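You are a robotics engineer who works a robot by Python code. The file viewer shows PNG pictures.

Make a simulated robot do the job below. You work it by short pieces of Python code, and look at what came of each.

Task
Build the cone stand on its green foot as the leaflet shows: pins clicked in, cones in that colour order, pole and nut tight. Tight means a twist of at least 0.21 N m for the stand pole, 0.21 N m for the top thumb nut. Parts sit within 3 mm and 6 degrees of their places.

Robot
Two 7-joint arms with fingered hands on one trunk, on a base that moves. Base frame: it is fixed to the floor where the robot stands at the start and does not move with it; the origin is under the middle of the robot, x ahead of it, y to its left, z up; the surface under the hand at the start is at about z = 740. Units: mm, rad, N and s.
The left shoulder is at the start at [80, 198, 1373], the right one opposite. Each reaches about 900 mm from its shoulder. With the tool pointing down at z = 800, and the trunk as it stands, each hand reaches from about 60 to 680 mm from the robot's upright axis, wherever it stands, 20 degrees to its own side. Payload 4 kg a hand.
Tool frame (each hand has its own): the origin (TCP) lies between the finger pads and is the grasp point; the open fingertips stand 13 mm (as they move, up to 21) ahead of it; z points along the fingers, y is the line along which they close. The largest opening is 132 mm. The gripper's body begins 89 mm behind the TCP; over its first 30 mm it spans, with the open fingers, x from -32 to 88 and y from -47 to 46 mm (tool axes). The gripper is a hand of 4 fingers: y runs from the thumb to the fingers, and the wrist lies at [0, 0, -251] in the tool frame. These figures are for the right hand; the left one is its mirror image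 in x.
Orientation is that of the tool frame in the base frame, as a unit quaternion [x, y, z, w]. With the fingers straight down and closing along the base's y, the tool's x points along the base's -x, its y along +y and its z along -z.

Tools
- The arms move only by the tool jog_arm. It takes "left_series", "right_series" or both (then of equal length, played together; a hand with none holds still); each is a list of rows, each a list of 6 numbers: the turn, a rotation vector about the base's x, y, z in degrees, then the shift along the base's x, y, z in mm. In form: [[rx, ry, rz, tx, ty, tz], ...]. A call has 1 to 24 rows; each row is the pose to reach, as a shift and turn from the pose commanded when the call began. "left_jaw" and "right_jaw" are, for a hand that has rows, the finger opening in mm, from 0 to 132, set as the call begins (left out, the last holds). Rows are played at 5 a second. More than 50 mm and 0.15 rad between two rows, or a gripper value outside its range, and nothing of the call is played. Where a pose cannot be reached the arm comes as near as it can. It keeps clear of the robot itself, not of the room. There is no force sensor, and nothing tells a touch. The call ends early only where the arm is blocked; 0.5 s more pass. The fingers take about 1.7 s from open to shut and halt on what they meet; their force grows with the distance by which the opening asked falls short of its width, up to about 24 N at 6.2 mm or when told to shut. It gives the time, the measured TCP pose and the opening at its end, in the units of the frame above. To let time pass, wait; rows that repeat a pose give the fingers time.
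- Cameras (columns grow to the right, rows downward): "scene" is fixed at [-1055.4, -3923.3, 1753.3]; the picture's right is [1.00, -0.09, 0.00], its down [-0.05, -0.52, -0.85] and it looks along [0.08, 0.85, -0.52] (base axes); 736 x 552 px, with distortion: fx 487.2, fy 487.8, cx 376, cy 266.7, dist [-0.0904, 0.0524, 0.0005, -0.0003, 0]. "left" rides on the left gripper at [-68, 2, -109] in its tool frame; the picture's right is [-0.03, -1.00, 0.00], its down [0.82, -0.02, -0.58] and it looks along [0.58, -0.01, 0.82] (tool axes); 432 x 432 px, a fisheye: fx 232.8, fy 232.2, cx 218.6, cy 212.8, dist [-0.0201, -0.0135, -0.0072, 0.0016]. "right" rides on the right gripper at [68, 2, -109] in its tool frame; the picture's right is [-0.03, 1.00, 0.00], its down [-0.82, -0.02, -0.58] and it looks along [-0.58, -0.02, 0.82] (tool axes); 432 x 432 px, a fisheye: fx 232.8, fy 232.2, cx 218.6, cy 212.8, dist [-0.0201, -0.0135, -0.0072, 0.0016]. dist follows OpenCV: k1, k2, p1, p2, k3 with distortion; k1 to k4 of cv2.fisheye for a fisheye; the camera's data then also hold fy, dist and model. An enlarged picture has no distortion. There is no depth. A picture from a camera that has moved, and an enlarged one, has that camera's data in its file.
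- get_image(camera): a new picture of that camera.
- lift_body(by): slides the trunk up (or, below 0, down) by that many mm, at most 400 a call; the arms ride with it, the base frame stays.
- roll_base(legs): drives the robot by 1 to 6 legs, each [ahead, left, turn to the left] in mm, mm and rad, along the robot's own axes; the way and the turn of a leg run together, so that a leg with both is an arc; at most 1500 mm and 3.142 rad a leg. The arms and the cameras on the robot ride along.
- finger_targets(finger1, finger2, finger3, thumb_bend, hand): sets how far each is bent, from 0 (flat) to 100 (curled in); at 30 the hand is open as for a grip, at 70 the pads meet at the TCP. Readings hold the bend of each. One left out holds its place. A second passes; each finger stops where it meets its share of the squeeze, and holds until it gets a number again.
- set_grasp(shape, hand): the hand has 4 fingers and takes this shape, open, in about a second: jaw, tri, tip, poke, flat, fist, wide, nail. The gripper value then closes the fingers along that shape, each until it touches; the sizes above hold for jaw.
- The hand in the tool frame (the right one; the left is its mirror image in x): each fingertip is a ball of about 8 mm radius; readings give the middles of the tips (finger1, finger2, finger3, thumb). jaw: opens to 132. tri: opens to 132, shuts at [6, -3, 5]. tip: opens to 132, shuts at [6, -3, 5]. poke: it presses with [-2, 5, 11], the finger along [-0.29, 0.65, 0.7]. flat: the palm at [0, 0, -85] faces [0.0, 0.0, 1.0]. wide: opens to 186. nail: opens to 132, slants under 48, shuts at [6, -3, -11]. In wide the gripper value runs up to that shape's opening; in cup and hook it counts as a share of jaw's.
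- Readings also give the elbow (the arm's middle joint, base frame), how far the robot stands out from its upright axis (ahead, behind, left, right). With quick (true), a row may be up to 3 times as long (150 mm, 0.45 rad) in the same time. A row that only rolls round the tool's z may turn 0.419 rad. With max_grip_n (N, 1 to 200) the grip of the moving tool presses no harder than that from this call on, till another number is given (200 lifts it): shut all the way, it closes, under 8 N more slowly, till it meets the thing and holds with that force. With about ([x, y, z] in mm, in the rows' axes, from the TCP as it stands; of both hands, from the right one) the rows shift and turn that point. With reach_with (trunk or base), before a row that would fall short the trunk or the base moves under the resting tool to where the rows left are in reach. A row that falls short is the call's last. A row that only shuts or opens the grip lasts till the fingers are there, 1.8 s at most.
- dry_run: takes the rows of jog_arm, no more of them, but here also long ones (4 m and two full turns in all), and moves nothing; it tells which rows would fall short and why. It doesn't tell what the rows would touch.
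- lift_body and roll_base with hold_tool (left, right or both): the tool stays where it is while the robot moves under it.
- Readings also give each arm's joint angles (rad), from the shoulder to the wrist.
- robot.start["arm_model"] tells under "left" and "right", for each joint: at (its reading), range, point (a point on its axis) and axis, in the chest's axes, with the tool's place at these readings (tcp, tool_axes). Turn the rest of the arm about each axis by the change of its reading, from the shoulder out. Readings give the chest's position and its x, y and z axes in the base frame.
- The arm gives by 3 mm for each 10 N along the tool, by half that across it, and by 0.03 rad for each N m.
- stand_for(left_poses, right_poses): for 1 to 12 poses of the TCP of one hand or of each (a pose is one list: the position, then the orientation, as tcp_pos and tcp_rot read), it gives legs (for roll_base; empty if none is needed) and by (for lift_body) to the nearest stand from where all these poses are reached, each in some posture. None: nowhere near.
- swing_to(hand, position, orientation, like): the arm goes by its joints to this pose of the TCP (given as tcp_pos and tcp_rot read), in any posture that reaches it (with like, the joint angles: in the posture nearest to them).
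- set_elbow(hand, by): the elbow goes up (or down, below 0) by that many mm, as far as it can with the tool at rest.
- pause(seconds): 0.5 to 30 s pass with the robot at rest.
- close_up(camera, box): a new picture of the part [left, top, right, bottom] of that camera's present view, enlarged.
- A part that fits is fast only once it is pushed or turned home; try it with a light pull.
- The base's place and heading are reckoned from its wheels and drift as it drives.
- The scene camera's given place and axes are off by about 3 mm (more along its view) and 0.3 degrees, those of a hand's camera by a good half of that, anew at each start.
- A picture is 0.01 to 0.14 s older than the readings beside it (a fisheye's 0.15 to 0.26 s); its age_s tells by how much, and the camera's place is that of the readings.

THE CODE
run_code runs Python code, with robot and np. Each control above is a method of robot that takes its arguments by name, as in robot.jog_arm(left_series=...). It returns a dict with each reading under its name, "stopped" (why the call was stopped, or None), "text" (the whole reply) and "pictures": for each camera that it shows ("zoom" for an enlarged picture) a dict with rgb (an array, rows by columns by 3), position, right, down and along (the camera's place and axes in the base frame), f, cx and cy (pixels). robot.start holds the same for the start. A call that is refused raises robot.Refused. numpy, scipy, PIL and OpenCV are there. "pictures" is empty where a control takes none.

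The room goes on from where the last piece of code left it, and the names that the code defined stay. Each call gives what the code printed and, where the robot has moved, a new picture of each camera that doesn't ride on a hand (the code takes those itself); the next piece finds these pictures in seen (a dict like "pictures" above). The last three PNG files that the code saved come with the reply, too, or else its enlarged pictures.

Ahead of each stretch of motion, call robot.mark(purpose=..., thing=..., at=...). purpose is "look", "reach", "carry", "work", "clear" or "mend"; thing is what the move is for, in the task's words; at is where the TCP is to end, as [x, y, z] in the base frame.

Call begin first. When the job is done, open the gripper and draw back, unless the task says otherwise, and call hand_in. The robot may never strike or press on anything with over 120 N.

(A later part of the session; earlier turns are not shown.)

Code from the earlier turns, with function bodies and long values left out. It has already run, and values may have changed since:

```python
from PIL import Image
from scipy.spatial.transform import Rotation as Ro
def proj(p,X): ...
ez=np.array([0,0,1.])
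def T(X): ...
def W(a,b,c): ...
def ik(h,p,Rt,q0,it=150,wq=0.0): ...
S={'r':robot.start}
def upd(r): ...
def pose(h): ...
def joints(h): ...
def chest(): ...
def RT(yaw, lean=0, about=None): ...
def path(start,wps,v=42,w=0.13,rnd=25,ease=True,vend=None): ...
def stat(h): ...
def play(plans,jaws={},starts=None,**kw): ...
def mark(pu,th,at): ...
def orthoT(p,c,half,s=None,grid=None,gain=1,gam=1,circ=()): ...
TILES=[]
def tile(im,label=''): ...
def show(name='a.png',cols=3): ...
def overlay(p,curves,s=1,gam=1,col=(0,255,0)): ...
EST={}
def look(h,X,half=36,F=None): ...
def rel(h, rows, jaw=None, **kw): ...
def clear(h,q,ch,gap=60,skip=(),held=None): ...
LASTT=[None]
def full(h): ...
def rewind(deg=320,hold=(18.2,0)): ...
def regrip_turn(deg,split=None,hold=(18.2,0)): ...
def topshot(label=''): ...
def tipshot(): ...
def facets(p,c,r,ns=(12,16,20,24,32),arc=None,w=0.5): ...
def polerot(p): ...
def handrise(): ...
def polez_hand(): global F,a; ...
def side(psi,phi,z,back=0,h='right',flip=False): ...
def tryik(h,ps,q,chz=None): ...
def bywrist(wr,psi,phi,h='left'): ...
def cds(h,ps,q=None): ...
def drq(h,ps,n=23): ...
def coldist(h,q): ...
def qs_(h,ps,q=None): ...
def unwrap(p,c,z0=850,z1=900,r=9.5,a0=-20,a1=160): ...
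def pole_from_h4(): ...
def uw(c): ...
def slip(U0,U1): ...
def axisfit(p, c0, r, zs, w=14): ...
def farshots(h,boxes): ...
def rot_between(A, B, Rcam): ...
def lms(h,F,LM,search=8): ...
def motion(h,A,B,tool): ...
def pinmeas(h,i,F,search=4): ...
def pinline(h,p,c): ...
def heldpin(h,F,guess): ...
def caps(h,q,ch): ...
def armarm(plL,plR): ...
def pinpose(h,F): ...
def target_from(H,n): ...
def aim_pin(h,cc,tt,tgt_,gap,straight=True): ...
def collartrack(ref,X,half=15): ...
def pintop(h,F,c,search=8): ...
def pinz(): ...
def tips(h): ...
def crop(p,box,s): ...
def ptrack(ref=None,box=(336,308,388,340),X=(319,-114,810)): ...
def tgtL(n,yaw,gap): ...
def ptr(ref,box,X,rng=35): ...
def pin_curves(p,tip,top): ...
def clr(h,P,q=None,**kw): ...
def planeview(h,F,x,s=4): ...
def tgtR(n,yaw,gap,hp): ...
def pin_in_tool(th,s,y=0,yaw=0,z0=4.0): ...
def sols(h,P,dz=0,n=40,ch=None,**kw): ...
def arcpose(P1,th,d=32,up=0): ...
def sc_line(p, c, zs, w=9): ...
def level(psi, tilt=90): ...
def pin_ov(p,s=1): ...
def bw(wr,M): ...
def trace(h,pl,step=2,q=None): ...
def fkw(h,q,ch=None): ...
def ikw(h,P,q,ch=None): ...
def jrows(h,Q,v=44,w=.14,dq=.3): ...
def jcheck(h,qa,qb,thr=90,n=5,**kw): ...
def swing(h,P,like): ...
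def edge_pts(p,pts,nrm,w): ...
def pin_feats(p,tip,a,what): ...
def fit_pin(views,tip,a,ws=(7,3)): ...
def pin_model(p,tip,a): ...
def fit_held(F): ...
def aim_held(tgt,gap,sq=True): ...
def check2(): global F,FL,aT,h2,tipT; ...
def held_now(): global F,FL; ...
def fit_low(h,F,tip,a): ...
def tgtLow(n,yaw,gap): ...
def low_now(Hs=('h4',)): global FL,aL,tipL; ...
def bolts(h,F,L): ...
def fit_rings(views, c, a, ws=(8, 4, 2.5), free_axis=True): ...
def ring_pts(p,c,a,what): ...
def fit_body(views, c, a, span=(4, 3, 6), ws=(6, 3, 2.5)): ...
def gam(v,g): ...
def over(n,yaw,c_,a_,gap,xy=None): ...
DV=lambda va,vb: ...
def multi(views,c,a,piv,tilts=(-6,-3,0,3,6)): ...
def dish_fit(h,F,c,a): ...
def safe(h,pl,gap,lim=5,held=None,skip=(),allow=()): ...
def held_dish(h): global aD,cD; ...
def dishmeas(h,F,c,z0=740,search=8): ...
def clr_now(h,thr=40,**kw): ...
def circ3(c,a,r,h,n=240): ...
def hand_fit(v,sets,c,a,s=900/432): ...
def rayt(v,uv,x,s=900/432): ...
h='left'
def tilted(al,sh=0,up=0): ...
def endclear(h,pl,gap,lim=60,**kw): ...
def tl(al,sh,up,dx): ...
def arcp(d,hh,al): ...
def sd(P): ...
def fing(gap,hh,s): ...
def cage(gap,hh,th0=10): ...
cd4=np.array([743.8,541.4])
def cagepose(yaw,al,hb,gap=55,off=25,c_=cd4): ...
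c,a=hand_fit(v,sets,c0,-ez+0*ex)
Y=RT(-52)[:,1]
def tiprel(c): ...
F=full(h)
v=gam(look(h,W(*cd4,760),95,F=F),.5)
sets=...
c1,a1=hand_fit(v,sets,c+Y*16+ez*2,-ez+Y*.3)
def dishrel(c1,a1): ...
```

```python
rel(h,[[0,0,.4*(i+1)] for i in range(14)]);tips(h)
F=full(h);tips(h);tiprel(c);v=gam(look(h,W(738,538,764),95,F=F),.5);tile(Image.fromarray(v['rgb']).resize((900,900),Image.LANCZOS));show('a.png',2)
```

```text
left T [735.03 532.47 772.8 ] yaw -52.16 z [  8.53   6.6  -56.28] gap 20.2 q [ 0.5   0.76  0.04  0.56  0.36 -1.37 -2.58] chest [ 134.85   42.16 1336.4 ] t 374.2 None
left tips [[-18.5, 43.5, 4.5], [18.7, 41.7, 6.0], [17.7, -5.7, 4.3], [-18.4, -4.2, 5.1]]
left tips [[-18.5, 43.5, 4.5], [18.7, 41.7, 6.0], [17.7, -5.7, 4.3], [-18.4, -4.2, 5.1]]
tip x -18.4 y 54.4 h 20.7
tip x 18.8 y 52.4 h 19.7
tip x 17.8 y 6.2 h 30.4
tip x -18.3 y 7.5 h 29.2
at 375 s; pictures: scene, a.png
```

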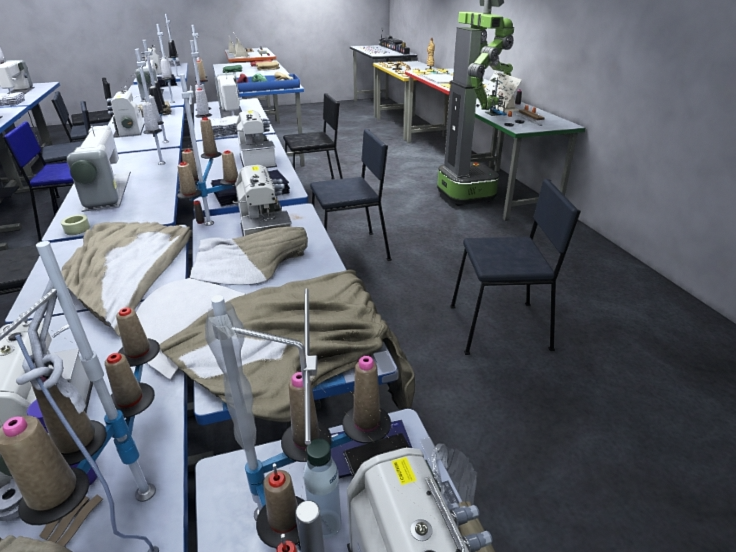

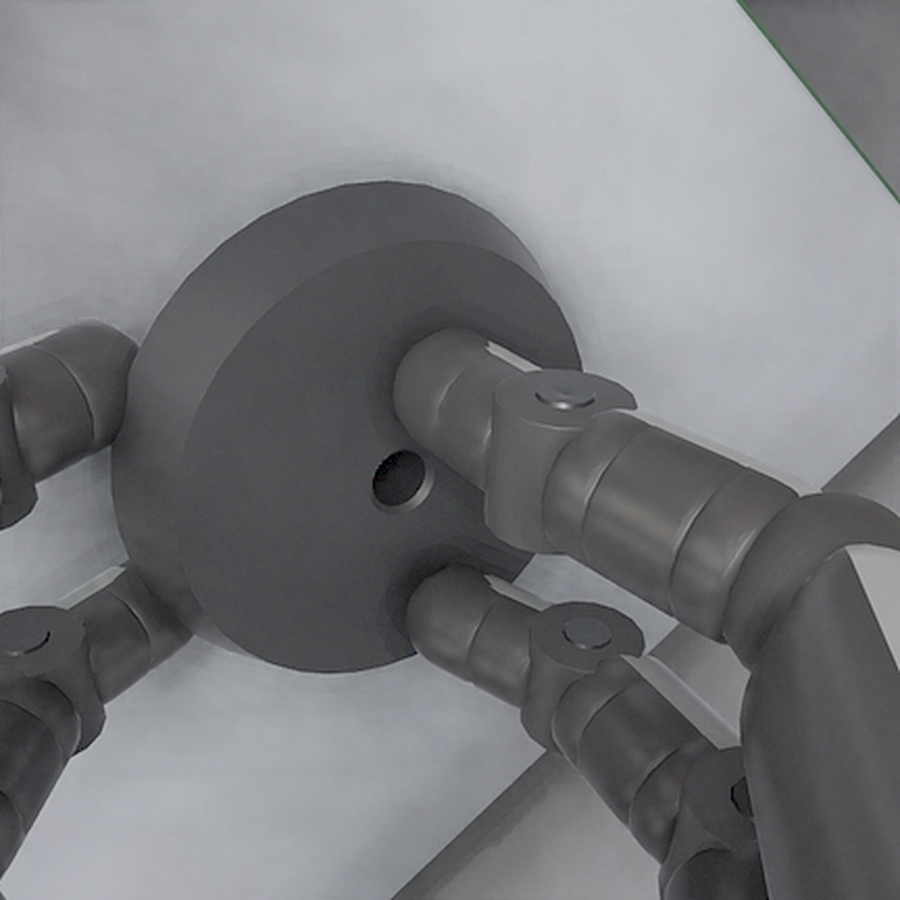

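```python
sets=[((33.5,0),[(182,490),(205,400),(300,280),(430,240),(520,268),(212,620),(325,672),(410,655)]),((39,11),[(112,480),(140,345),(250,222),(385,181),(490,215),(575,345),(165,610)]),((4.46,1),[(405,451),(425,474),(395,507),(373,485)])]
c1,a1=hand_fit(v,sets,c1+ez*2,a1);print(T(c1),T(a1),np.degrees(np.arccos(-a1[2])));dishrel(c1,a1);print(S['r']['left_bend']);print(S['r']['text'])
```

```text
rms 1.125880722782173
[732.41 535.15 763.9 ] [-0.24 -0.22 -0.95] 19.030060862448714
foot [756.67 557.93 740.78] top [702.55 507.86 766.21]
tip radial 41.0 depth from bottom 15.9
tip radial 41.4 depth from bottom 17.3
tip radial 21.5 depth from bottom -7.9
tip radial 15.6 depth from bottom -7.4
[48.0, 50.0, 71.0, 70.0]
time: 374.7
left_tcp_pos: [598.1, 682.6, 772.8]
left_tcp_rot: [0.938, -0.335, 0.033, -0.089]
left_finger_gap: 20.1
left_shape: jaw
left_bend: [48.0, 50.0, 71.0, 70.0]
left_fingertips: [[-18.5, 43.5, 4.5], [18.7, 41.7, 6.0], [17.7, -5.7, 4.3], [-18.4, -4.2, 5.1]]
left_joint angles: [0.497, 0.756, 0.035, 0.562, 0.358, -1.372, -2.581]
left_elbow: [352.5, 454.1, 1123.3]
right_tcp_pos: [293.1, 15.7, 892.7]
right_tcp_rot: [0.631, 0.296, 0.645, -0.313]
right_finger_gap: 23.2
right_shape: nail
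right_bend: [69.0, 68.0, 68.0, 52.0]
right_fingertips: [[18.6, 19.8, -10.7], [-17.2, 20.2, -11.6], [-18.2, -20.5, -10.3], [17.9, -20.1, -11.9]]
right_joint angles: [-0.37, -1.086, -0.031, 1.751, -0.672, 1.169, 1.47]
right_elbow: [7.9, -262.8, 1151.3]
trunk travel left (down, up): [-745.0, 95.0]
robot x, y, heading: [121.6, 68.3, 0.222]
stands out: [653.0, 275.0, 554.0, 366.0]
chest position: [122.1, 71.1, 1336.5]
chest axes: [[0.9746, 0.2242, -0.0005], [-0.2242, 0.9746, -0.0002], [0.0004, 0.0003, 1.0]]
at 375 s; pictures: none, as the robot has not moved
```

```python
rel(h,[[-.2*(i+1),-.2*(i+1),.5*(i+1)] for i in range(20)],max_grip_n=4);tips(h)
F=full(h);tips(h);tiprel(c);v=gam(look(h,W(733,533,770),95,F=F),.5);tile(Image.fromarray(v['rgb']).resize((900,900),Image.LANCZOS));show('a.png',2)
```

```text
left T [730.6  527.01 780.1 ] yaw -52.05 z [  8.31   6.48 -56.32] gap 14.0 q [ 0.49  0.68  0.1   0.64  0.39 -1.46 -2.55] chest [ 135.02   42.43 1336.4 ] t 378.9 None
left tips [[-19.0, 38.9, 6.0], [17.6, 36.8, 5.3], [18.0, -1.4, 3.0], [-18.6, -0.1, 3.9]]
left tips [[-19.0, 38.9, 6.0], [17.6, 36.8, 5.3], [18.0, -1.4, 3.0], [-18.6, -0.1, 3.9]]
tip x -18.3 y 56.3 h 27.1
tip x 18.3 y 54.4 h 28.2
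tip x 18.7 y 17.3 h 37.5
tip x -17.9 y 18.3 h 36.4
at 379 s; pictures: scene, a.png
```

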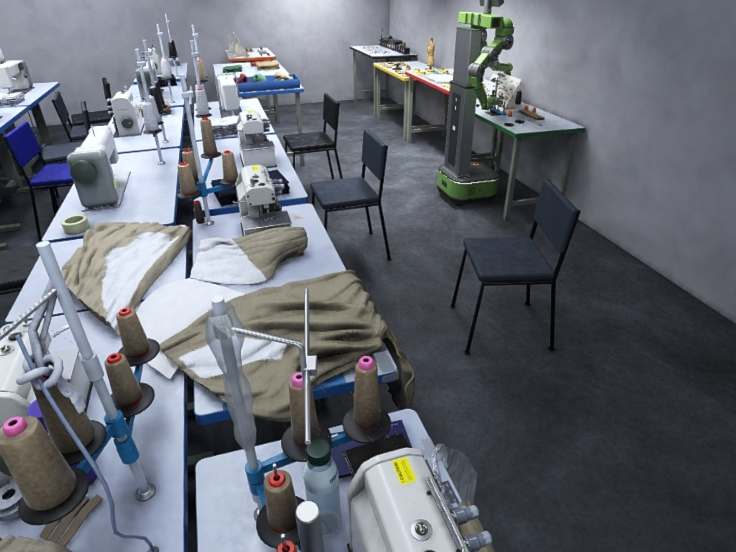

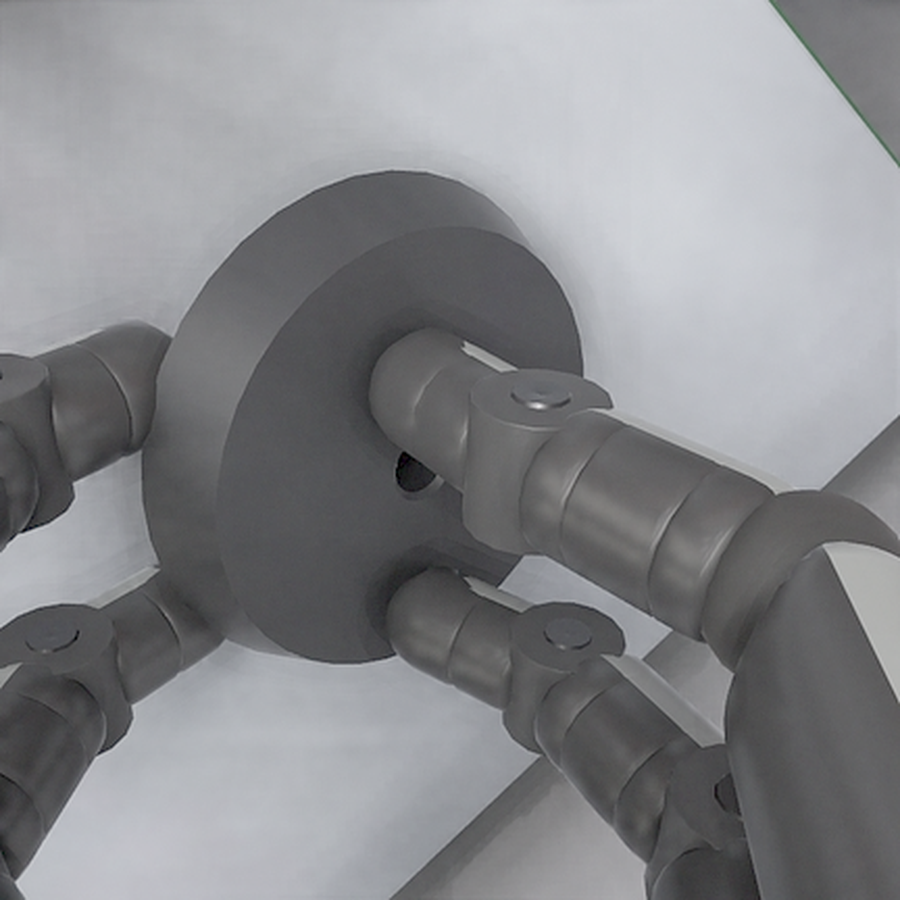

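```python
sets=[((33.5,0),[(218,495),(240,395),(330,268),(462,226),(545,265),(583,362),(250,615),(345,663),(395,655)]),((39,11),[(142,480),(168,345),(260,222),(400,170),(480,195),(160,570),(228,640)])]
c1,a1=hand_fit(v,sets,c1+ez*4+Y*4,a1);print(T(c1),T(a1),np.degrees(np.arccos(-a1[2])));dishrel(c1,a1);print(S['r']['left_bend'])
```

```text
rms 0.8161487357661474
[729.09 532.98 767.97] [-0.33 -0.32 -0.89] 27.42910235106729
foot [750.38 553.46 740.24] top [700.09 505.88 776.17]
tip radial 37.8 depth from bottom 18.0
tip radial 39.1 depth from bottom 17.8
tip radial 22.8 depth from bottom -7.5
tip radial 15.1 depth from bottom -7.6
[51.0, 52.0, 73.0, 70.0]
at 379 s; pictures: none, as the robot has not moved
```

```python
rel(h,[[-.3*(i+1),-.3*(i+1),.65*(i+1)] for i in range(20)]);tips(h)
F=full(h);tips(h);tiprel(c);v=gam(look(h,W(727,527,778),95,F=F),.5);tile(Image.fromarray(v['rgb']).resize((900,900),Image.LANCZOS));show('a.png',2)
```

```text
left T [723.93 521.15 792.8 ] yaw -52.05 z [  8.31   6.48 -56.32] gap 8.7 q [ 0.49  0.58  0.18  0.73  0.43 -1.56 -2.51] chest [ 134.68   42.31 1337.  ] t 383.9 None
left tips [[-17.3, 29.8, 4.3], [18.5, 27.9, 3.7], [18.3, 3.3, 2.5], [-19.3, 0.9, 3.0]]
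left tips [[-17.7, 24.6, 4.6], [17.8, 20.8, 4.8], [17.4, -3.7, 4.7], [-19.5, -3.4, 5.4]]
tip x -15.8 y 51.4 h 43.3
tip x 19.7 y 47.6 h 43.9
tip x 19.2 y 23.6 h 48.5
tip x -17.7 y 23.8 h 47.6
at 385 s; pictures: scene, a.png
```

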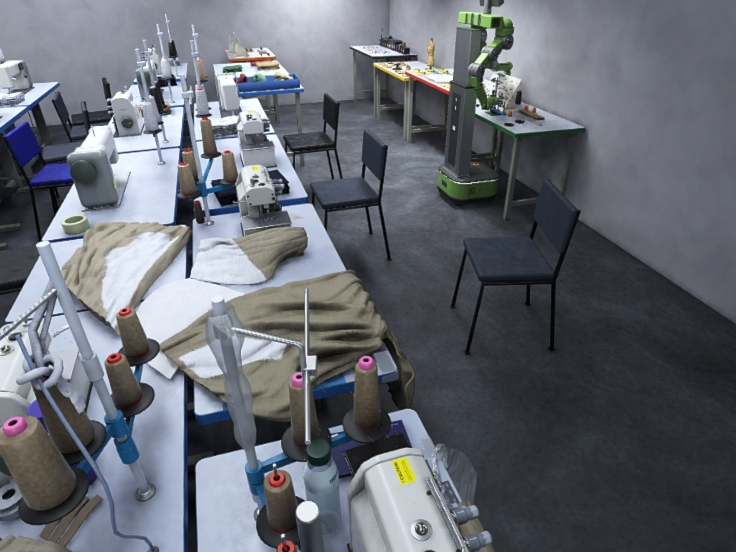

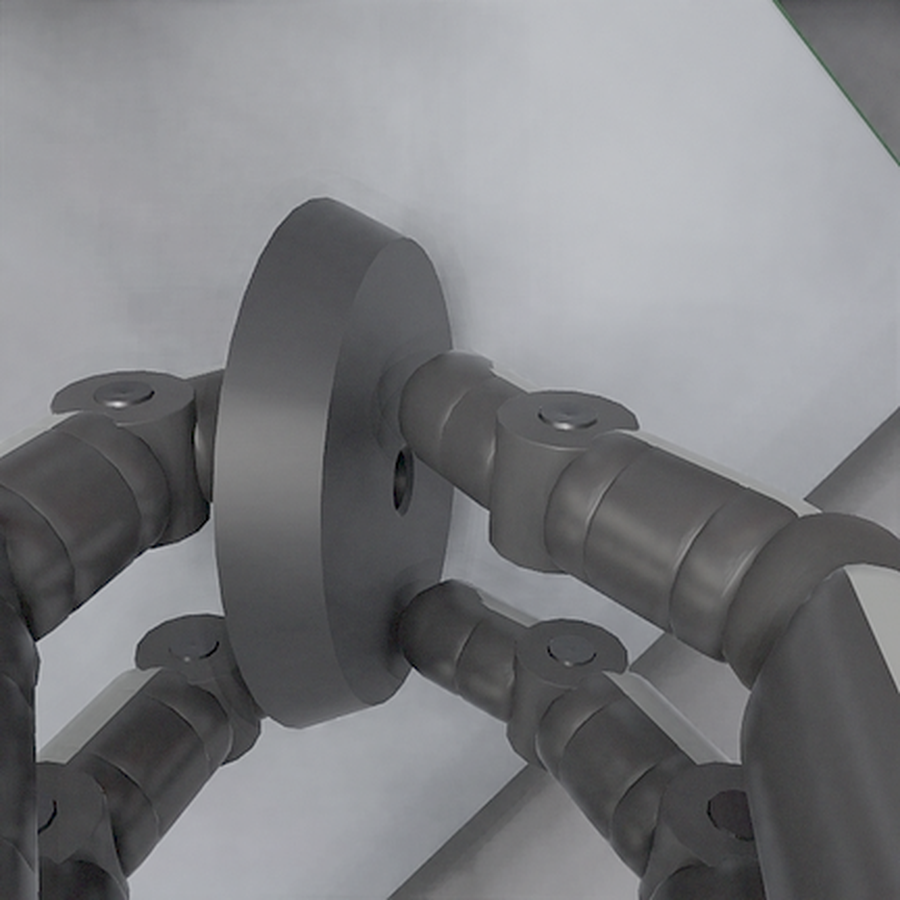

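```python
upd(robot.pause(seconds=1.0));LASTT[0]=S['r']['time'];F=full(h);tips(h);p0,M=EST[h];v=gam(look(h,p0+M@[0,8,10],95,F=F),.5);tile(Image.fromarray(v['rgb']).resize((900,900),Image.LANCZOS));show('a.png',2)
```

```text
left tips [[-18.1, 12.9, 4.5], [18.2, 12.8, 4.3], [17.8, -2.9, 5.4], [-19.5, -3.4, 5.4]]
at 386 s; pictures: scene, a.png
```

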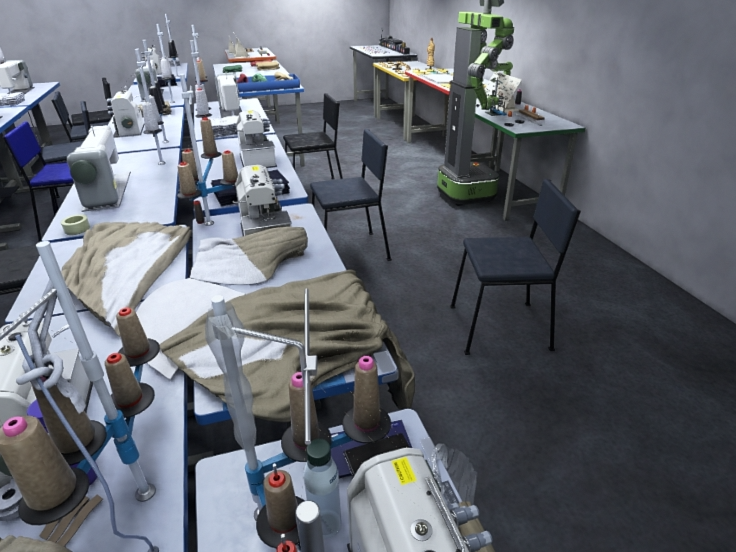

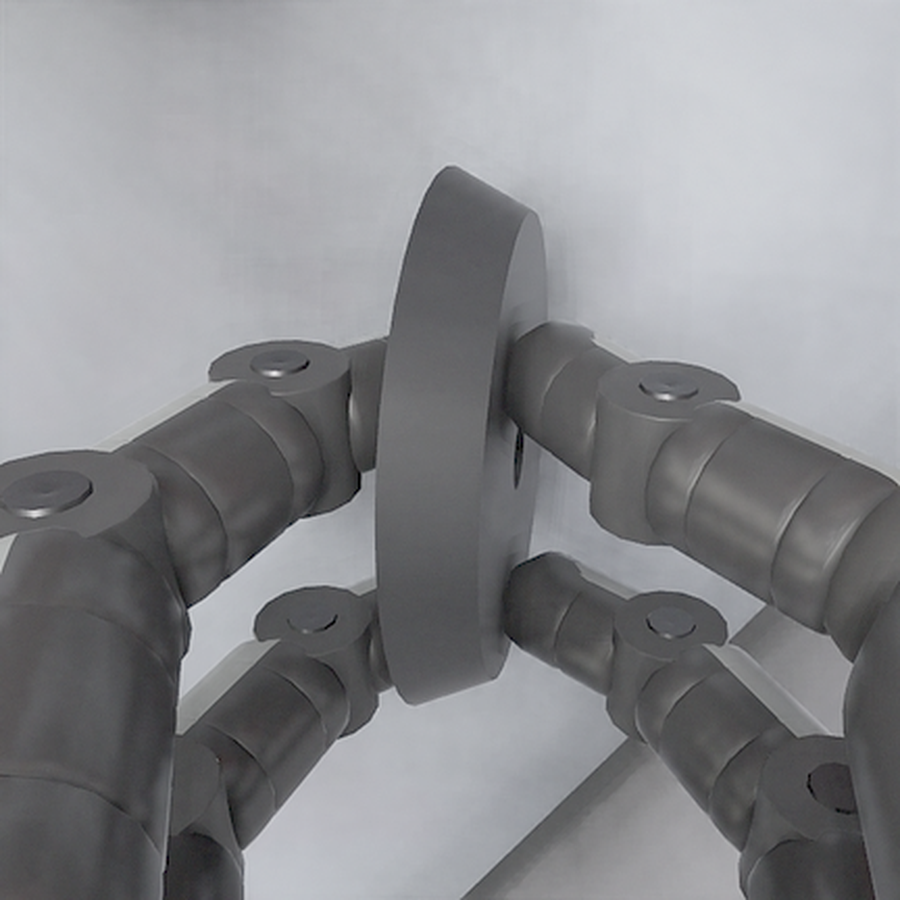

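```python
sets=[((33.5,0),[(528,210),(545,250),(505,285),(487,420),(478,560),(482,650),(497,679),(535,520)]),((39,11),[(450,166),(420,210),(392,320),(378,480),(380,600),(395,685),(412,704)])]
c1,a1=hand_fit(v,sets,p0+M@[0,4,20],M@[0,.97,.25]);print(T(c1),T(a1),np.degrees(np.arccos(-a1[2])));dishrel(c1,a1)
cE,aE=M.T@(c1-p0),M.T@a1;print(cE,aE);stat(h)
```

```text
rms 0.924660811225058
[722.28 525.35 778.87] [-0.75 -0.58 -0.31] 71.91020433149008
foot [723.29 526.74 738.38] top [704.44 511.53 812.53]
tip radial 17.7 depth from bottom 9.9
tip radial 24.7 depth from bottom 9.7
tip radial 23.1 depth from bottom -5.7
tip radial 17.4 depth from bottom -6.1
[-3.94  1.7  13.81] [-0.    0.99  0.13]
left T [724.23 520.67 793.1 ] yaw -52.05 z [  8.31   6.48 -56.32] gap 0.1 q [ 0.49  0.58  0.18  0.73  0.43 -1.56 -2.5 ] chest [ 134.68   42.31 1337.1 ] t 386.4 None
at 386 s; pictures: none, as the robot has not moved
```

```python
pr,Mr=pose(h);p0,M=EST[h]
def laid(al,foot,zf,yaw=-45):
    M0=RT(yaw);Y_=M0[:,1];M_=Ro.from_rotvec(np.cross(ez,Y_)*np.radians(al)).as_matrix()@M0
    P=circ3(M_@cE,M_@aE,39,11);lo=P[P[:,2].argmin()];print('dish tilt',np.degrees(np.arccos(-(M_@aE)[2])));return W(foot[0],foot[1],zf)-lo,M_
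wps=[laid(7,(712,512),747,-51),laid(-10,(690,437),748),laid(-13,(683,427),741.5)]
pl=path(pose(h),wps,v=22,w=.09,rnd=8);ok=safe(h,pl,10);endclear(h,pl,120)
if ok:
    mark('mend','black dish (turn it right way up)',wps[-1][0]);play({h:pl})
    F=full(h);tips(h);p0,M=EST[h];c1=p0+M@cE;a1=M@aE;dishrel(c1,a1)
    v=gam(look(h,p0+M@[0,8,10],95,F=F),.5);tile(overlay(v,[proj(v,circ3(c1,a1,33.5,0,60)),proj(v,circ3(c1,a1,39,11,60))],900/432));tile(Image.fromarray(gam(F,.7)['rgb']).resize((864,864)),'left');show('a.png',2)
```

```text
dish tilt 75.46469648963371
dish tilt 92.46458253321062
dish tilt 95.46456269721206
left 7 rows; col 248 q [ 0.42  1.05 -0.18  0.38  0.61 -1.74 -2.26] {'leaflet': (22, 'fore', 0), 'wall': (20, 'wrist', 5), 'red': (16, 'cam', 0)}
every row is in reach
  end {'leaflet': (53, 'fing'), 'wall': (21, 'wrist'), 'black': (58, 'fing'), 'red': (36, 'cam')}
left T [697.38 436.23 792.2 ] yaw -45.08 z [ -8.89  -9.   -55.89] gap 0.1 q [ 0.42  1.03 -0.05  0.21  0.59 -1.68 -2.29] chest [ 136.4    42.63 1334.  ] t 389.2 None
left tips [[-18.1, 12.9, 4.5], [18.2, 12.8, 4.3], [17.8, -2.9, 5.4], [-19.5, -3.4, 5.4]]
foot [681.11 427.05 741.17] top [686.4  432.   818.83]
tip radial 17.7 depth from bottom 9.9
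tip radial 24.7 depth from bottom 9.7
tip radial 23.1 depth from bottom -5.7
tip radial 17.4 depth from bottom -6.1
at 390 s; pictures: scene, a.png
```

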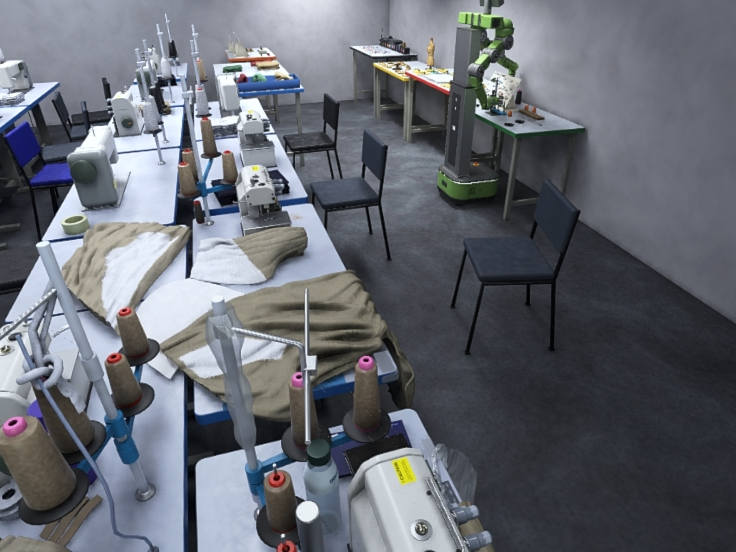

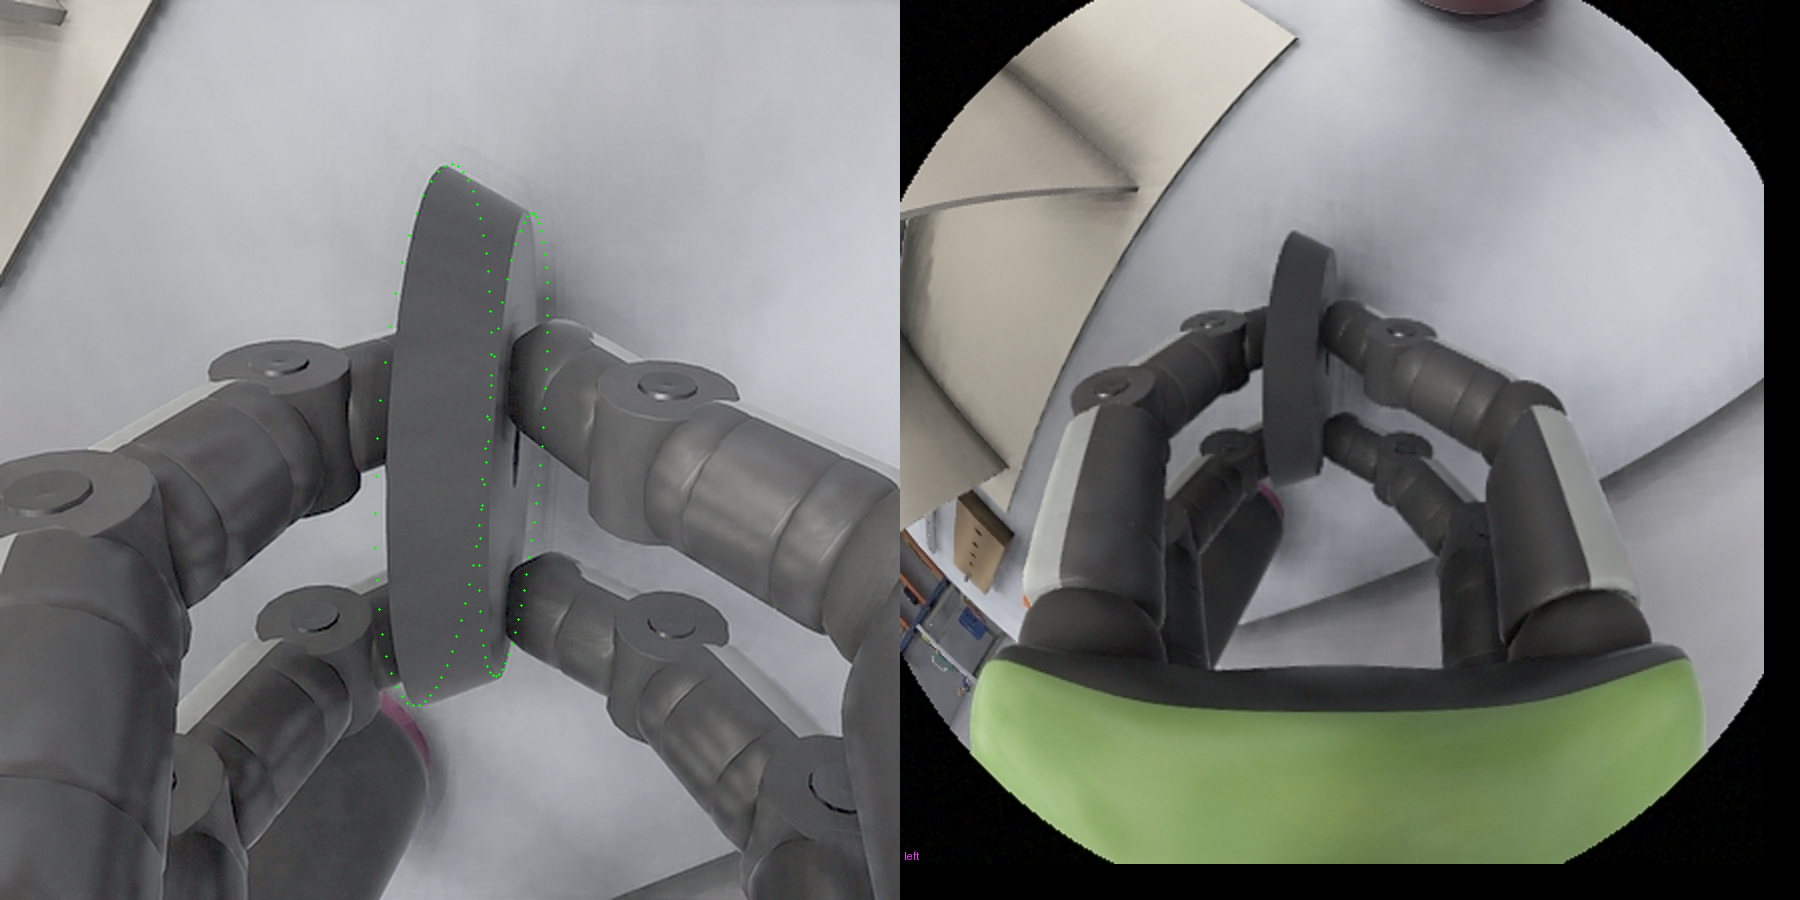

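```python
mark('mend','black dish (turn it right way up)',pose(h)[0])
r=upd(robot.finger_targets(finger1=40,finger2=60,finger3=33,thumb_bend=33,hand='left'));print(r['text'].split('time:')[0]);tips(h)
F=full(h);tips(h);print(S['r']['left_bend']);tile(Image.fromarray(gam(F,.7)['rgb']).resize((864,864)),'left');tile(orthoT(F,(710,460,750),(110,130),s=3.4,grid=20,gam=.7));show('a.png',2)
```

```text
left tips [[-17.6, 26.0, 8.8], [18.4, 18.9, 5.1], [17.9, -14.3, 8.4], [-19.7, -19.1, 9.1]]
left tips [[-17.8, 31.0, 9.1], [18.1, 22.1, 4.4], [17.5, -20.8, 9.3], [-19.3, -28.3, 10.7]]
[55.0, 61.0, 60.0, 65.0]
at 392 s; pictures: scene, a.png
```

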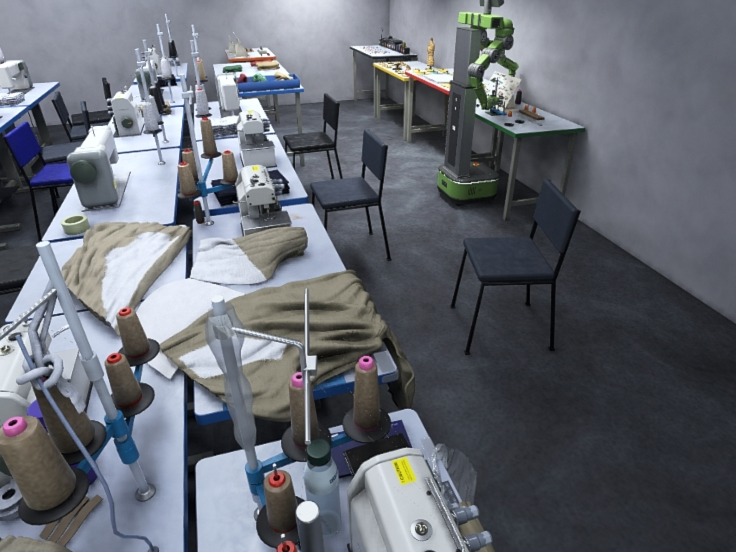

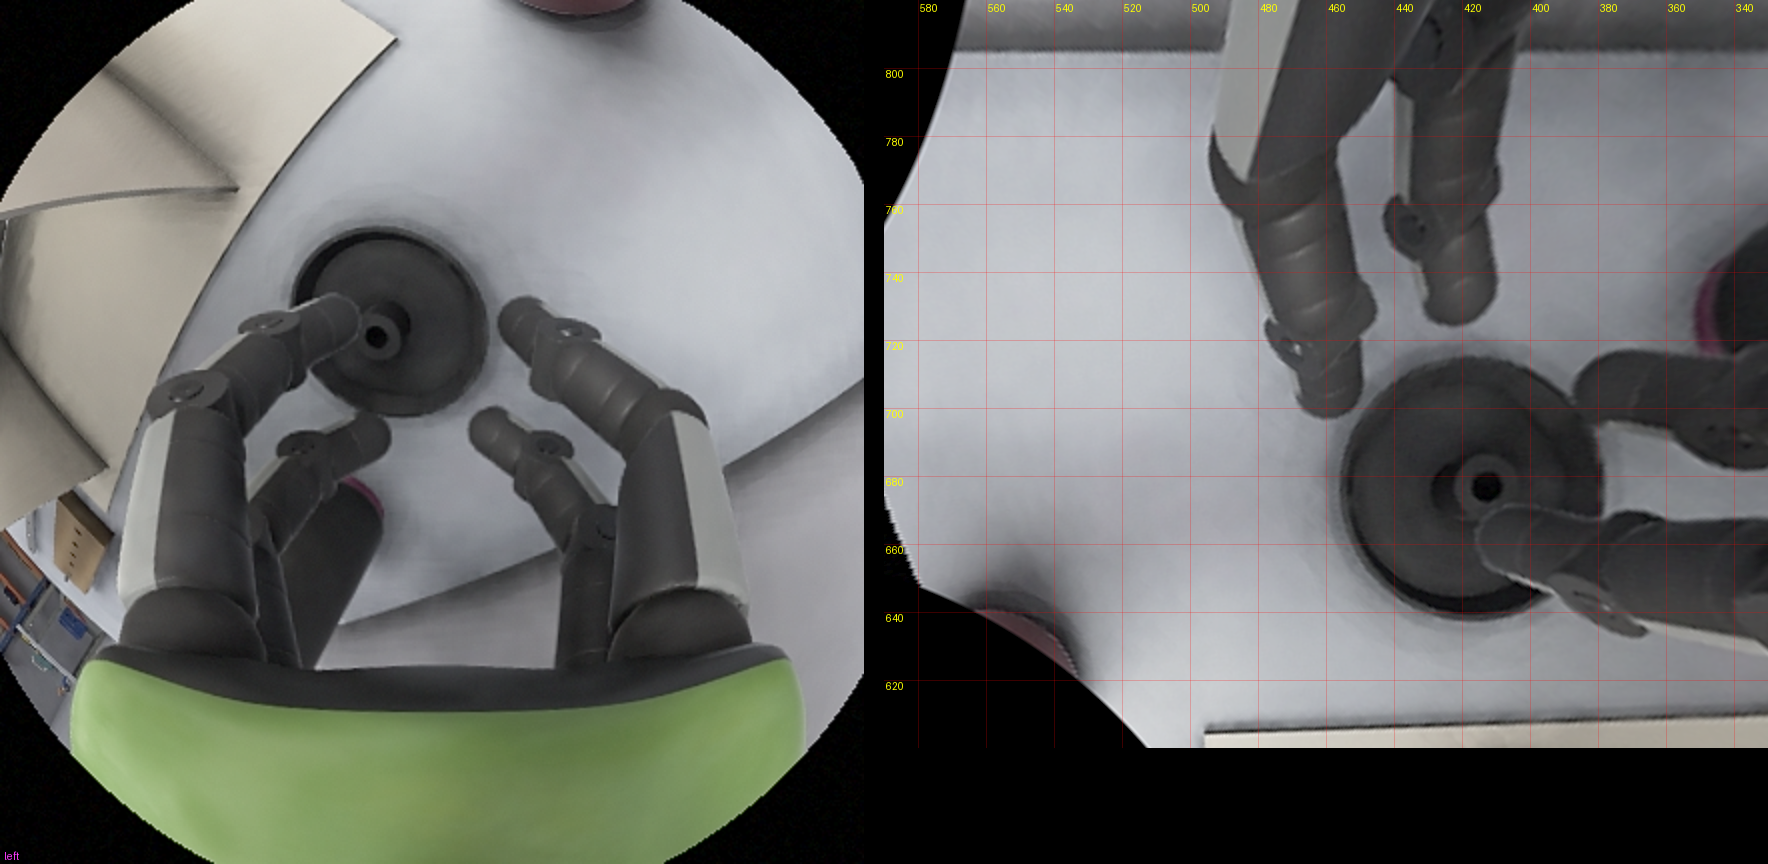

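```python
F=full(h);tips(h);print(S['r']['left_bend'])
c4=dishmeas(h,F,(678,419));print(c4);show('a.png',2)
def hubpose(c_,yaw,lean=0,hz=14,px=18):
    M0=RT(yaw);M_=Ro.from_rotvec(np.cross(ez,M0[:,0])*np.radians(lean)).as_matrix()@M0
    return W(c_[0],c_[1],740+hz)-M_@np.array([px,0,5]),M_
for yaw,lean in ((-45,0),(-60,0),(-45,4),(-45,8),(-60,4),(-20,5)):
  for dz in (50,70,90):
    P=hubpose(c4,yaw,lean);ch=chest();ch=(ch[0]+ez*dz,ch[1]);q,e,_=ik(h,ch[1].T@(P[0]-ch[0]),ch[1].T@P[1],joints(h))
    print(yaw,lean,dz,T(P[0]),'e %.1f'%e,q.round(2),{n:(round(d),k) for n,(d,k) in clear(h,q,ch,gap=55).items() if d<50})
```

```text
left tips [[-17.8, 31.0, 9.1], [18.1, 22.1, 4.4], [17.5, -20.8, 9.3], [-19.3, -28.3, 10.7]]
[55.0, 61.0, 60.0, 65.0]
hub 676.89 417.75 z758.2 r4.47
[676.89 417.75 758.2 ]
-45 0 50 [664.16 430.48 759.  ] e 0.0 [ 0.4   0.41  0.63  0.06  0.37 -1.31 -2.39] {'leaflet': (16, 'fore'), 'red': (39, 'cam')}
-45 0 70 [664.16 430.48 759.  ] e 0.2 [ 0.4   0.5   0.46  0.1   0.35 -1.25 -2.41] {'leaflet': (20, 'fore'), 'red': (39, 'cam')}
-45 0 90 [664.16 430.48 759.  ] e 0.3 [ 0.4   0.64  0.18  0.19  0.33 -1.19 -2.43] {'leaflet': (23, 'fore'), 'red': (39, 'cam')}
-60 0 50 [667.89 433.34 759.  ] e 0.3 [ 0.4   0.44  0.58  0.1   0.37 -1.32 -2.65] {'leaflet': (17, 'fore'), 'red': (28, 'cam')}
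-60 0 70 [667.89 433.34 759.  ] e 0.1 [ 0.4   0.53  0.37  0.19  0.36 -1.28 -2.66] {'leaflet': (20, 'fore'), 'red': (28, 'cam')}
-60 0 90 [667.89 433.34 759.  ] e 0.1 [ 0.4   0.71  0.05  0.26  0.33 -1.2  -2.69] {'leaflet': (25, 'fore'), 'red': (28, 'cam')}
-45 4 50 [664.44 430.2  760.24] e 0.0 [ 0.37  0.47  0.57  0.05  0.3  -1.33 -2.32] {'leaflet': (24, 'fore'), 'red': (44, 'cam')}
-45 4 70 [664.44 430.2  760.24] e 0.1 [ 0.37  0.57  0.37  0.11  0.28 -1.27 -2.33] {'leaflet': (27, 'fing'), 'red': (44, 'cam')}
-45 4 90 [664.44 430.2  760.24] e 0.2 [ 0.37  0.76  0.    0.23  0.26 -1.2  -2.35] {'leaflet': (27, 'fing'), 'red': (44, 'cam')}
-45 8 50 [664.78 429.86 761.46] e 0.2 [ 0.33  0.55  0.48  0.06  0.25 -1.36 -2.25] {'leaflet': (29, 'fing'), 'red': (49, 'cam')}
-45 8 70 [664.78 429.86 761.46] e 0.2 [ 0.33  0.67  0.23  0.14  0.22 -1.3  -2.26] {'leaflet': (29, 'fing'), 'red': (49, 'cam')}
-45 8 90 [664.78 429.86 761.46] e 4.3 [ 0.33  0.83 -0.18  0.39  0.22 -1.3  -2.26] {'leaflet': (27, 'fing')}
-60 4 50 [668.09 433.   760.24] e 0.2 [ 0.37  0.46  0.56  0.1   0.3  -1.34 -2.58] {'leaflet': (22, 'fore'), 'red': (35, 'cam')}
-60 4 70 [668.09 433.   760.24] e 0.1 [ 0.37  0.55  0.34  0.19  0.28 -1.3  -2.59] {'leaflet': (25, 'fore'), 'red': (35, 'cam')}
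-60 4 90 [668.09 433.   760.24] e 0.1 [ 0.37  0.75 -0.01  0.27  0.25 -1.21 -2.61] {'leaflet': (29, 'fing'), 'red': (35, 'cam')}
-20 5 50 [660.45 423.74 760.55] e 0.0 [ 0.36  0.51  0.54  0.04  0.32 -1.36 -1.87] {'leaflet': (27, 'fore'), 'black': (42, 'body')}
-20 5 70 [660.45 423.74 760.55] e 0.1 [ 0.36  0.64  0.32  0.06  0.29 -1.28 -1.89] {'leaflet': (30, 'cam'), 'black': (42, 'body')}
-20 5 90 [660.45 423.74 760.55] e 0.8 [ 0.36  0.88 -0.21  0.33  0.28 -1.25 -1.9 ] {'leaflet': (30, 'cam'), 'black': (42, 'body')}
at 392 s; pictures: a.png
```

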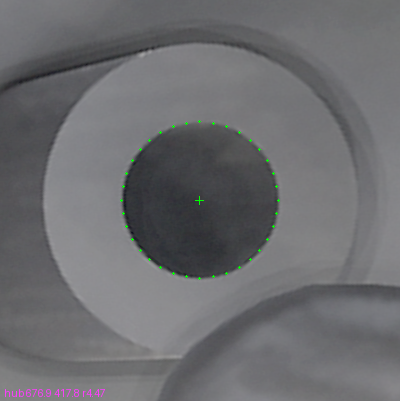

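```python
Ph=hubpose(c4,-45,0,30);mark('reach','black dish',hubpose(c4,-45,0,14)[0])
upd(robot.finger_targets(finger1=48,finger2=60,finger3=60,thumb_bend=48,hand='left'))
upd(robot.lift_body(by=75));stat(h);tips(h)
pl=path(pose(h),[(Ph[0]+W(8,0,25),Ph[1]),Ph],v=30,w=.1,rnd=10);ok=safe(h,pl,60);endclear(h,pl,60)
if ok:
    play({h:pl},max_grip_n=24);F=full(h);tips(h);print(S['r']['left_bend']);c4=dishmeas(h,F,c4)
    v=gam(look(h,W(*c4[:2],752),90,F=F),.5);tile(Image.fromarray(v['rgb']).resize((900,900),Image.LANCZOS));show('a.png',2)
```

```text
left T [699.04 436.77 866.5 ] yaw -45.08 z [ -8.89  -9.   -55.89] gap 72.1 q [ 0.42  1.04 -0.07  0.23  0.59 -1.68 -2.29] chest [ 135.52   41.5  1409.3 ] t 394.6 None
left tips [[-17.8, 43.1, 5.2], [17.4, 24.4, 4.7], [18.1, -24.8, 5.3], [-19.0, -44.5, 5.0]]
left 5 rows; col 226 q [ 0.4   0.46  0.54  0.1   0.36 -1.29 -2.4 ] {'leaflet': (30, 'fore', 4), 'wall': (31, 'wrist', 0)}
every row is in reach
  end {'leaflet': (30, 'fore'), 'red': (39, 'cam')}
left T [662.5  430.34 774.9 ] yaw -44.90 z [ -0.06  -0.1  -57.3 ] gap 72.7 q [ 0.4   0.43  0.32  0.48  0.43 -1.47 -2.33] chest [ 134.01   40.72 1409.3 ] t 396.2 None
left tips [[-17.9, 43.8, 5.1], [17.4, 24.4, 4.7], [17.7, -24.2, 5.5], [-19.0, -44.5, 5.0]]
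[48.0, 60.0, 60.0, 48.0]
hub 676.89 417.92 z758.2 r4.46
at 397 s; pictures: scene, a.png
```

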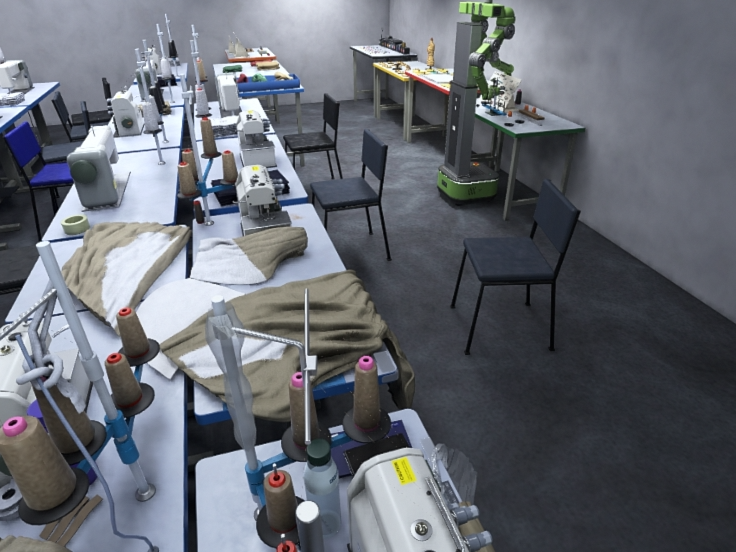

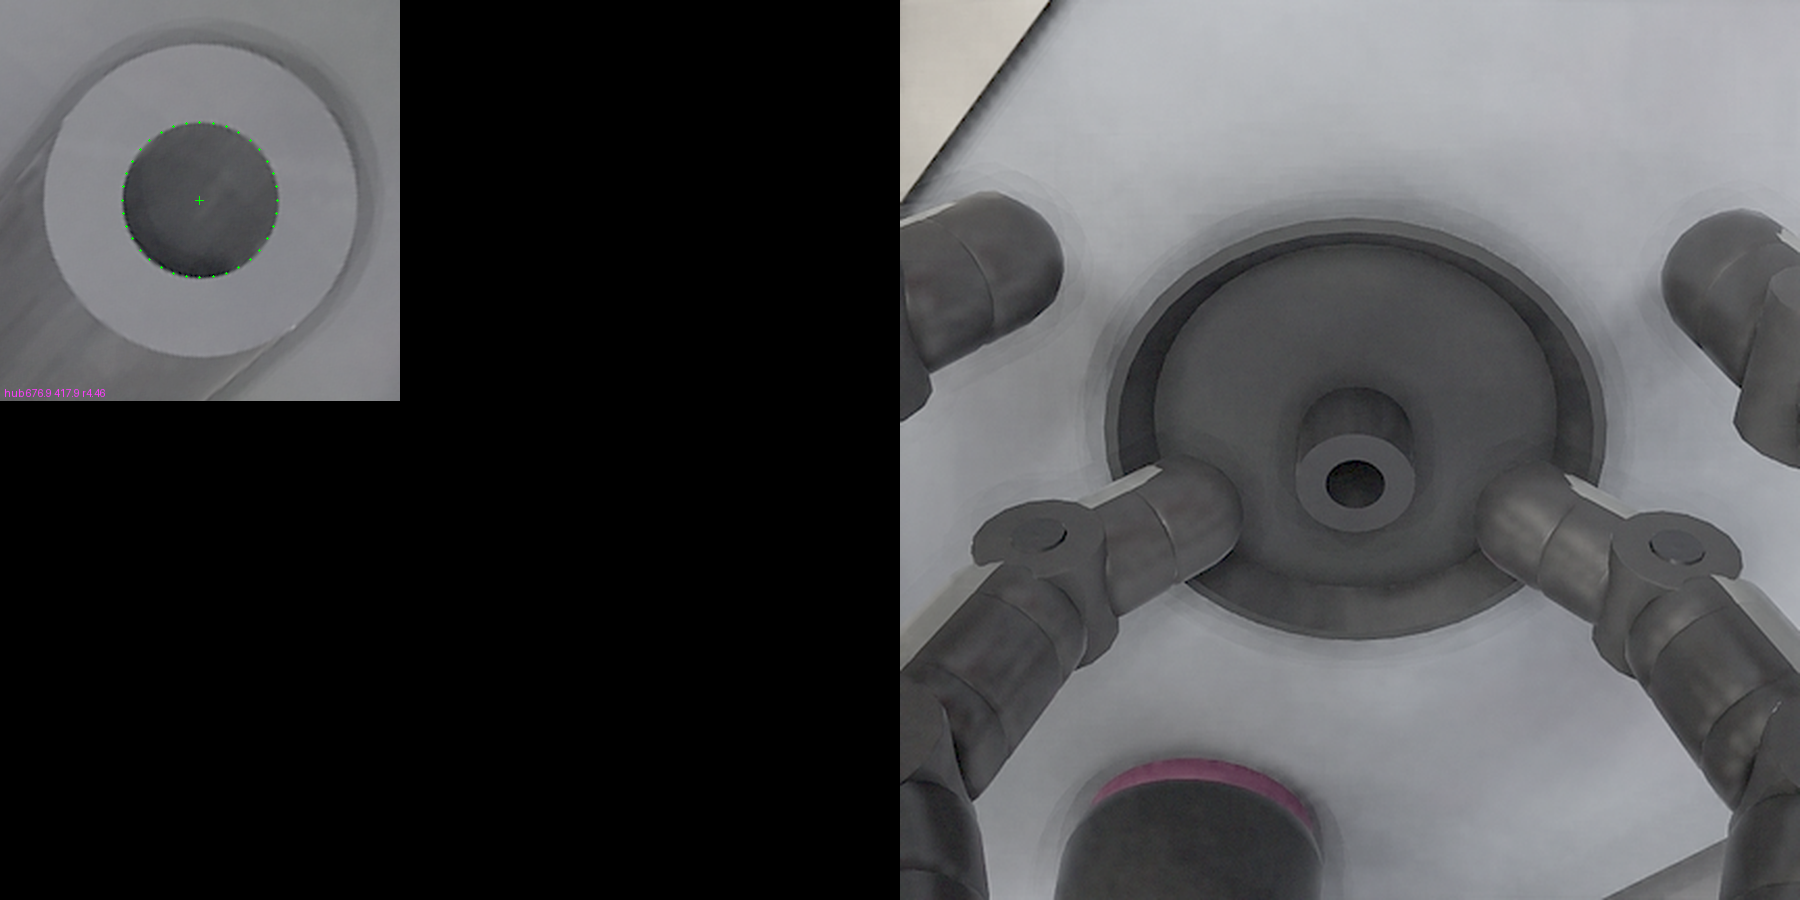

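```python
print({n:(round(d),k) for n,(d,k) in clear(h,joints(h),chest(),gap=60).items() if d<70})
p0,M=EST[h];tgt=hubpose(c4,-44.9,0,13)[0];print(T(tgt-p0));endclear(h,[(pose(h)[0]+tgt-p0,pose(h)[1])],60)
tile(look('scene',W(565,390,1020),22));show('a.png',1)
```

```text
{'leaflet': (18, 'fore'), 'red': (39, 'cam')}
[  1.44  -1.82 -16.76]
  end {'leaflet': (12, 'fore'), 'red': (40, 'cam')}
at 397 s; pictures: a.png
```

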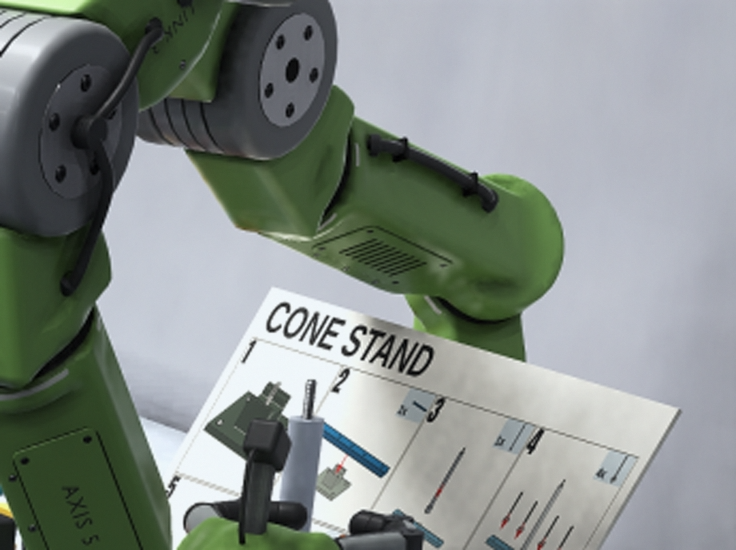

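```python
upd(robot.lift_body(by=15,hold_tool='left'));stat(h);print({n:(round(d),k) for n,(d,k) in clear(h,joints(h),chest(),gap=60).items() if d<70})
LASTT[0]=S['r']['time'];F=full(h);c4=dishmeas(h,F,c4);p0,M=EST[h];d=T(hubpose(c4,-44.9,0,13)[0]-p0);print(d);TILES.clear()
rel(h,[[d[0],d[1],d[2]*.4],[d[0],d[1],d[2]*.8],list(d)])
print({n:(round(d),k) for n,(d,k) in clear(h,joints(h),chest(),gap=60).items() if d<70})
F=full(h);tips(h);cD=np.array([18,0,18.]);aD=np.array([0,0,-1.]);Fh,cb=held_dish(h);show('a.png',3)
```

```text
left T [663.09 429.79 773.7 ] yaw -44.90 z [ -0.06  -0.1  -57.3 ] gap 72.7 q [ 0.4   0.5   0.23  0.43  0.4  -1.39 -2.37] chest [ 135.67   41.67 1423.5 ] t 397.6 None
{'leaflet': (23, 'fore'), 'black': (70, 'body'), 'red': (39, 'cam')}
hub 676.83 417.56 z758.2 r4.43
[  1.52  -1.19 -15.92]
left T [664.29 430.55 758.7 ] yaw -44.90 z [ -0.06  -0.1  -57.3 ] gap 72.7 q [ 0.4   0.65  0.07  0.35  0.35 -1.26 -2.41] chest [ 135.09   41.39 1423.5 ] t 399.1 None
{'leaflet': (19, 'fore'), 'black': (69, 'body'), 'red': (39, 'cam')}
left tips [[-17.9, 43.8, 5.1], [17.8, 25.1, 5.8], [18.6, -25.0, 5.4], [-19.0, -44.5, 5.0]]
fit rms 0.1737368532104252 sd [0.06 0.04 0.07 0.12 0.14]
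dish [677.36 417.2  740.52] lean [0.2  0.09] in hand [19.18  1.25 18.85] [ 0. -0. -1.]
at 400 s; pictures: scene, a.png
```

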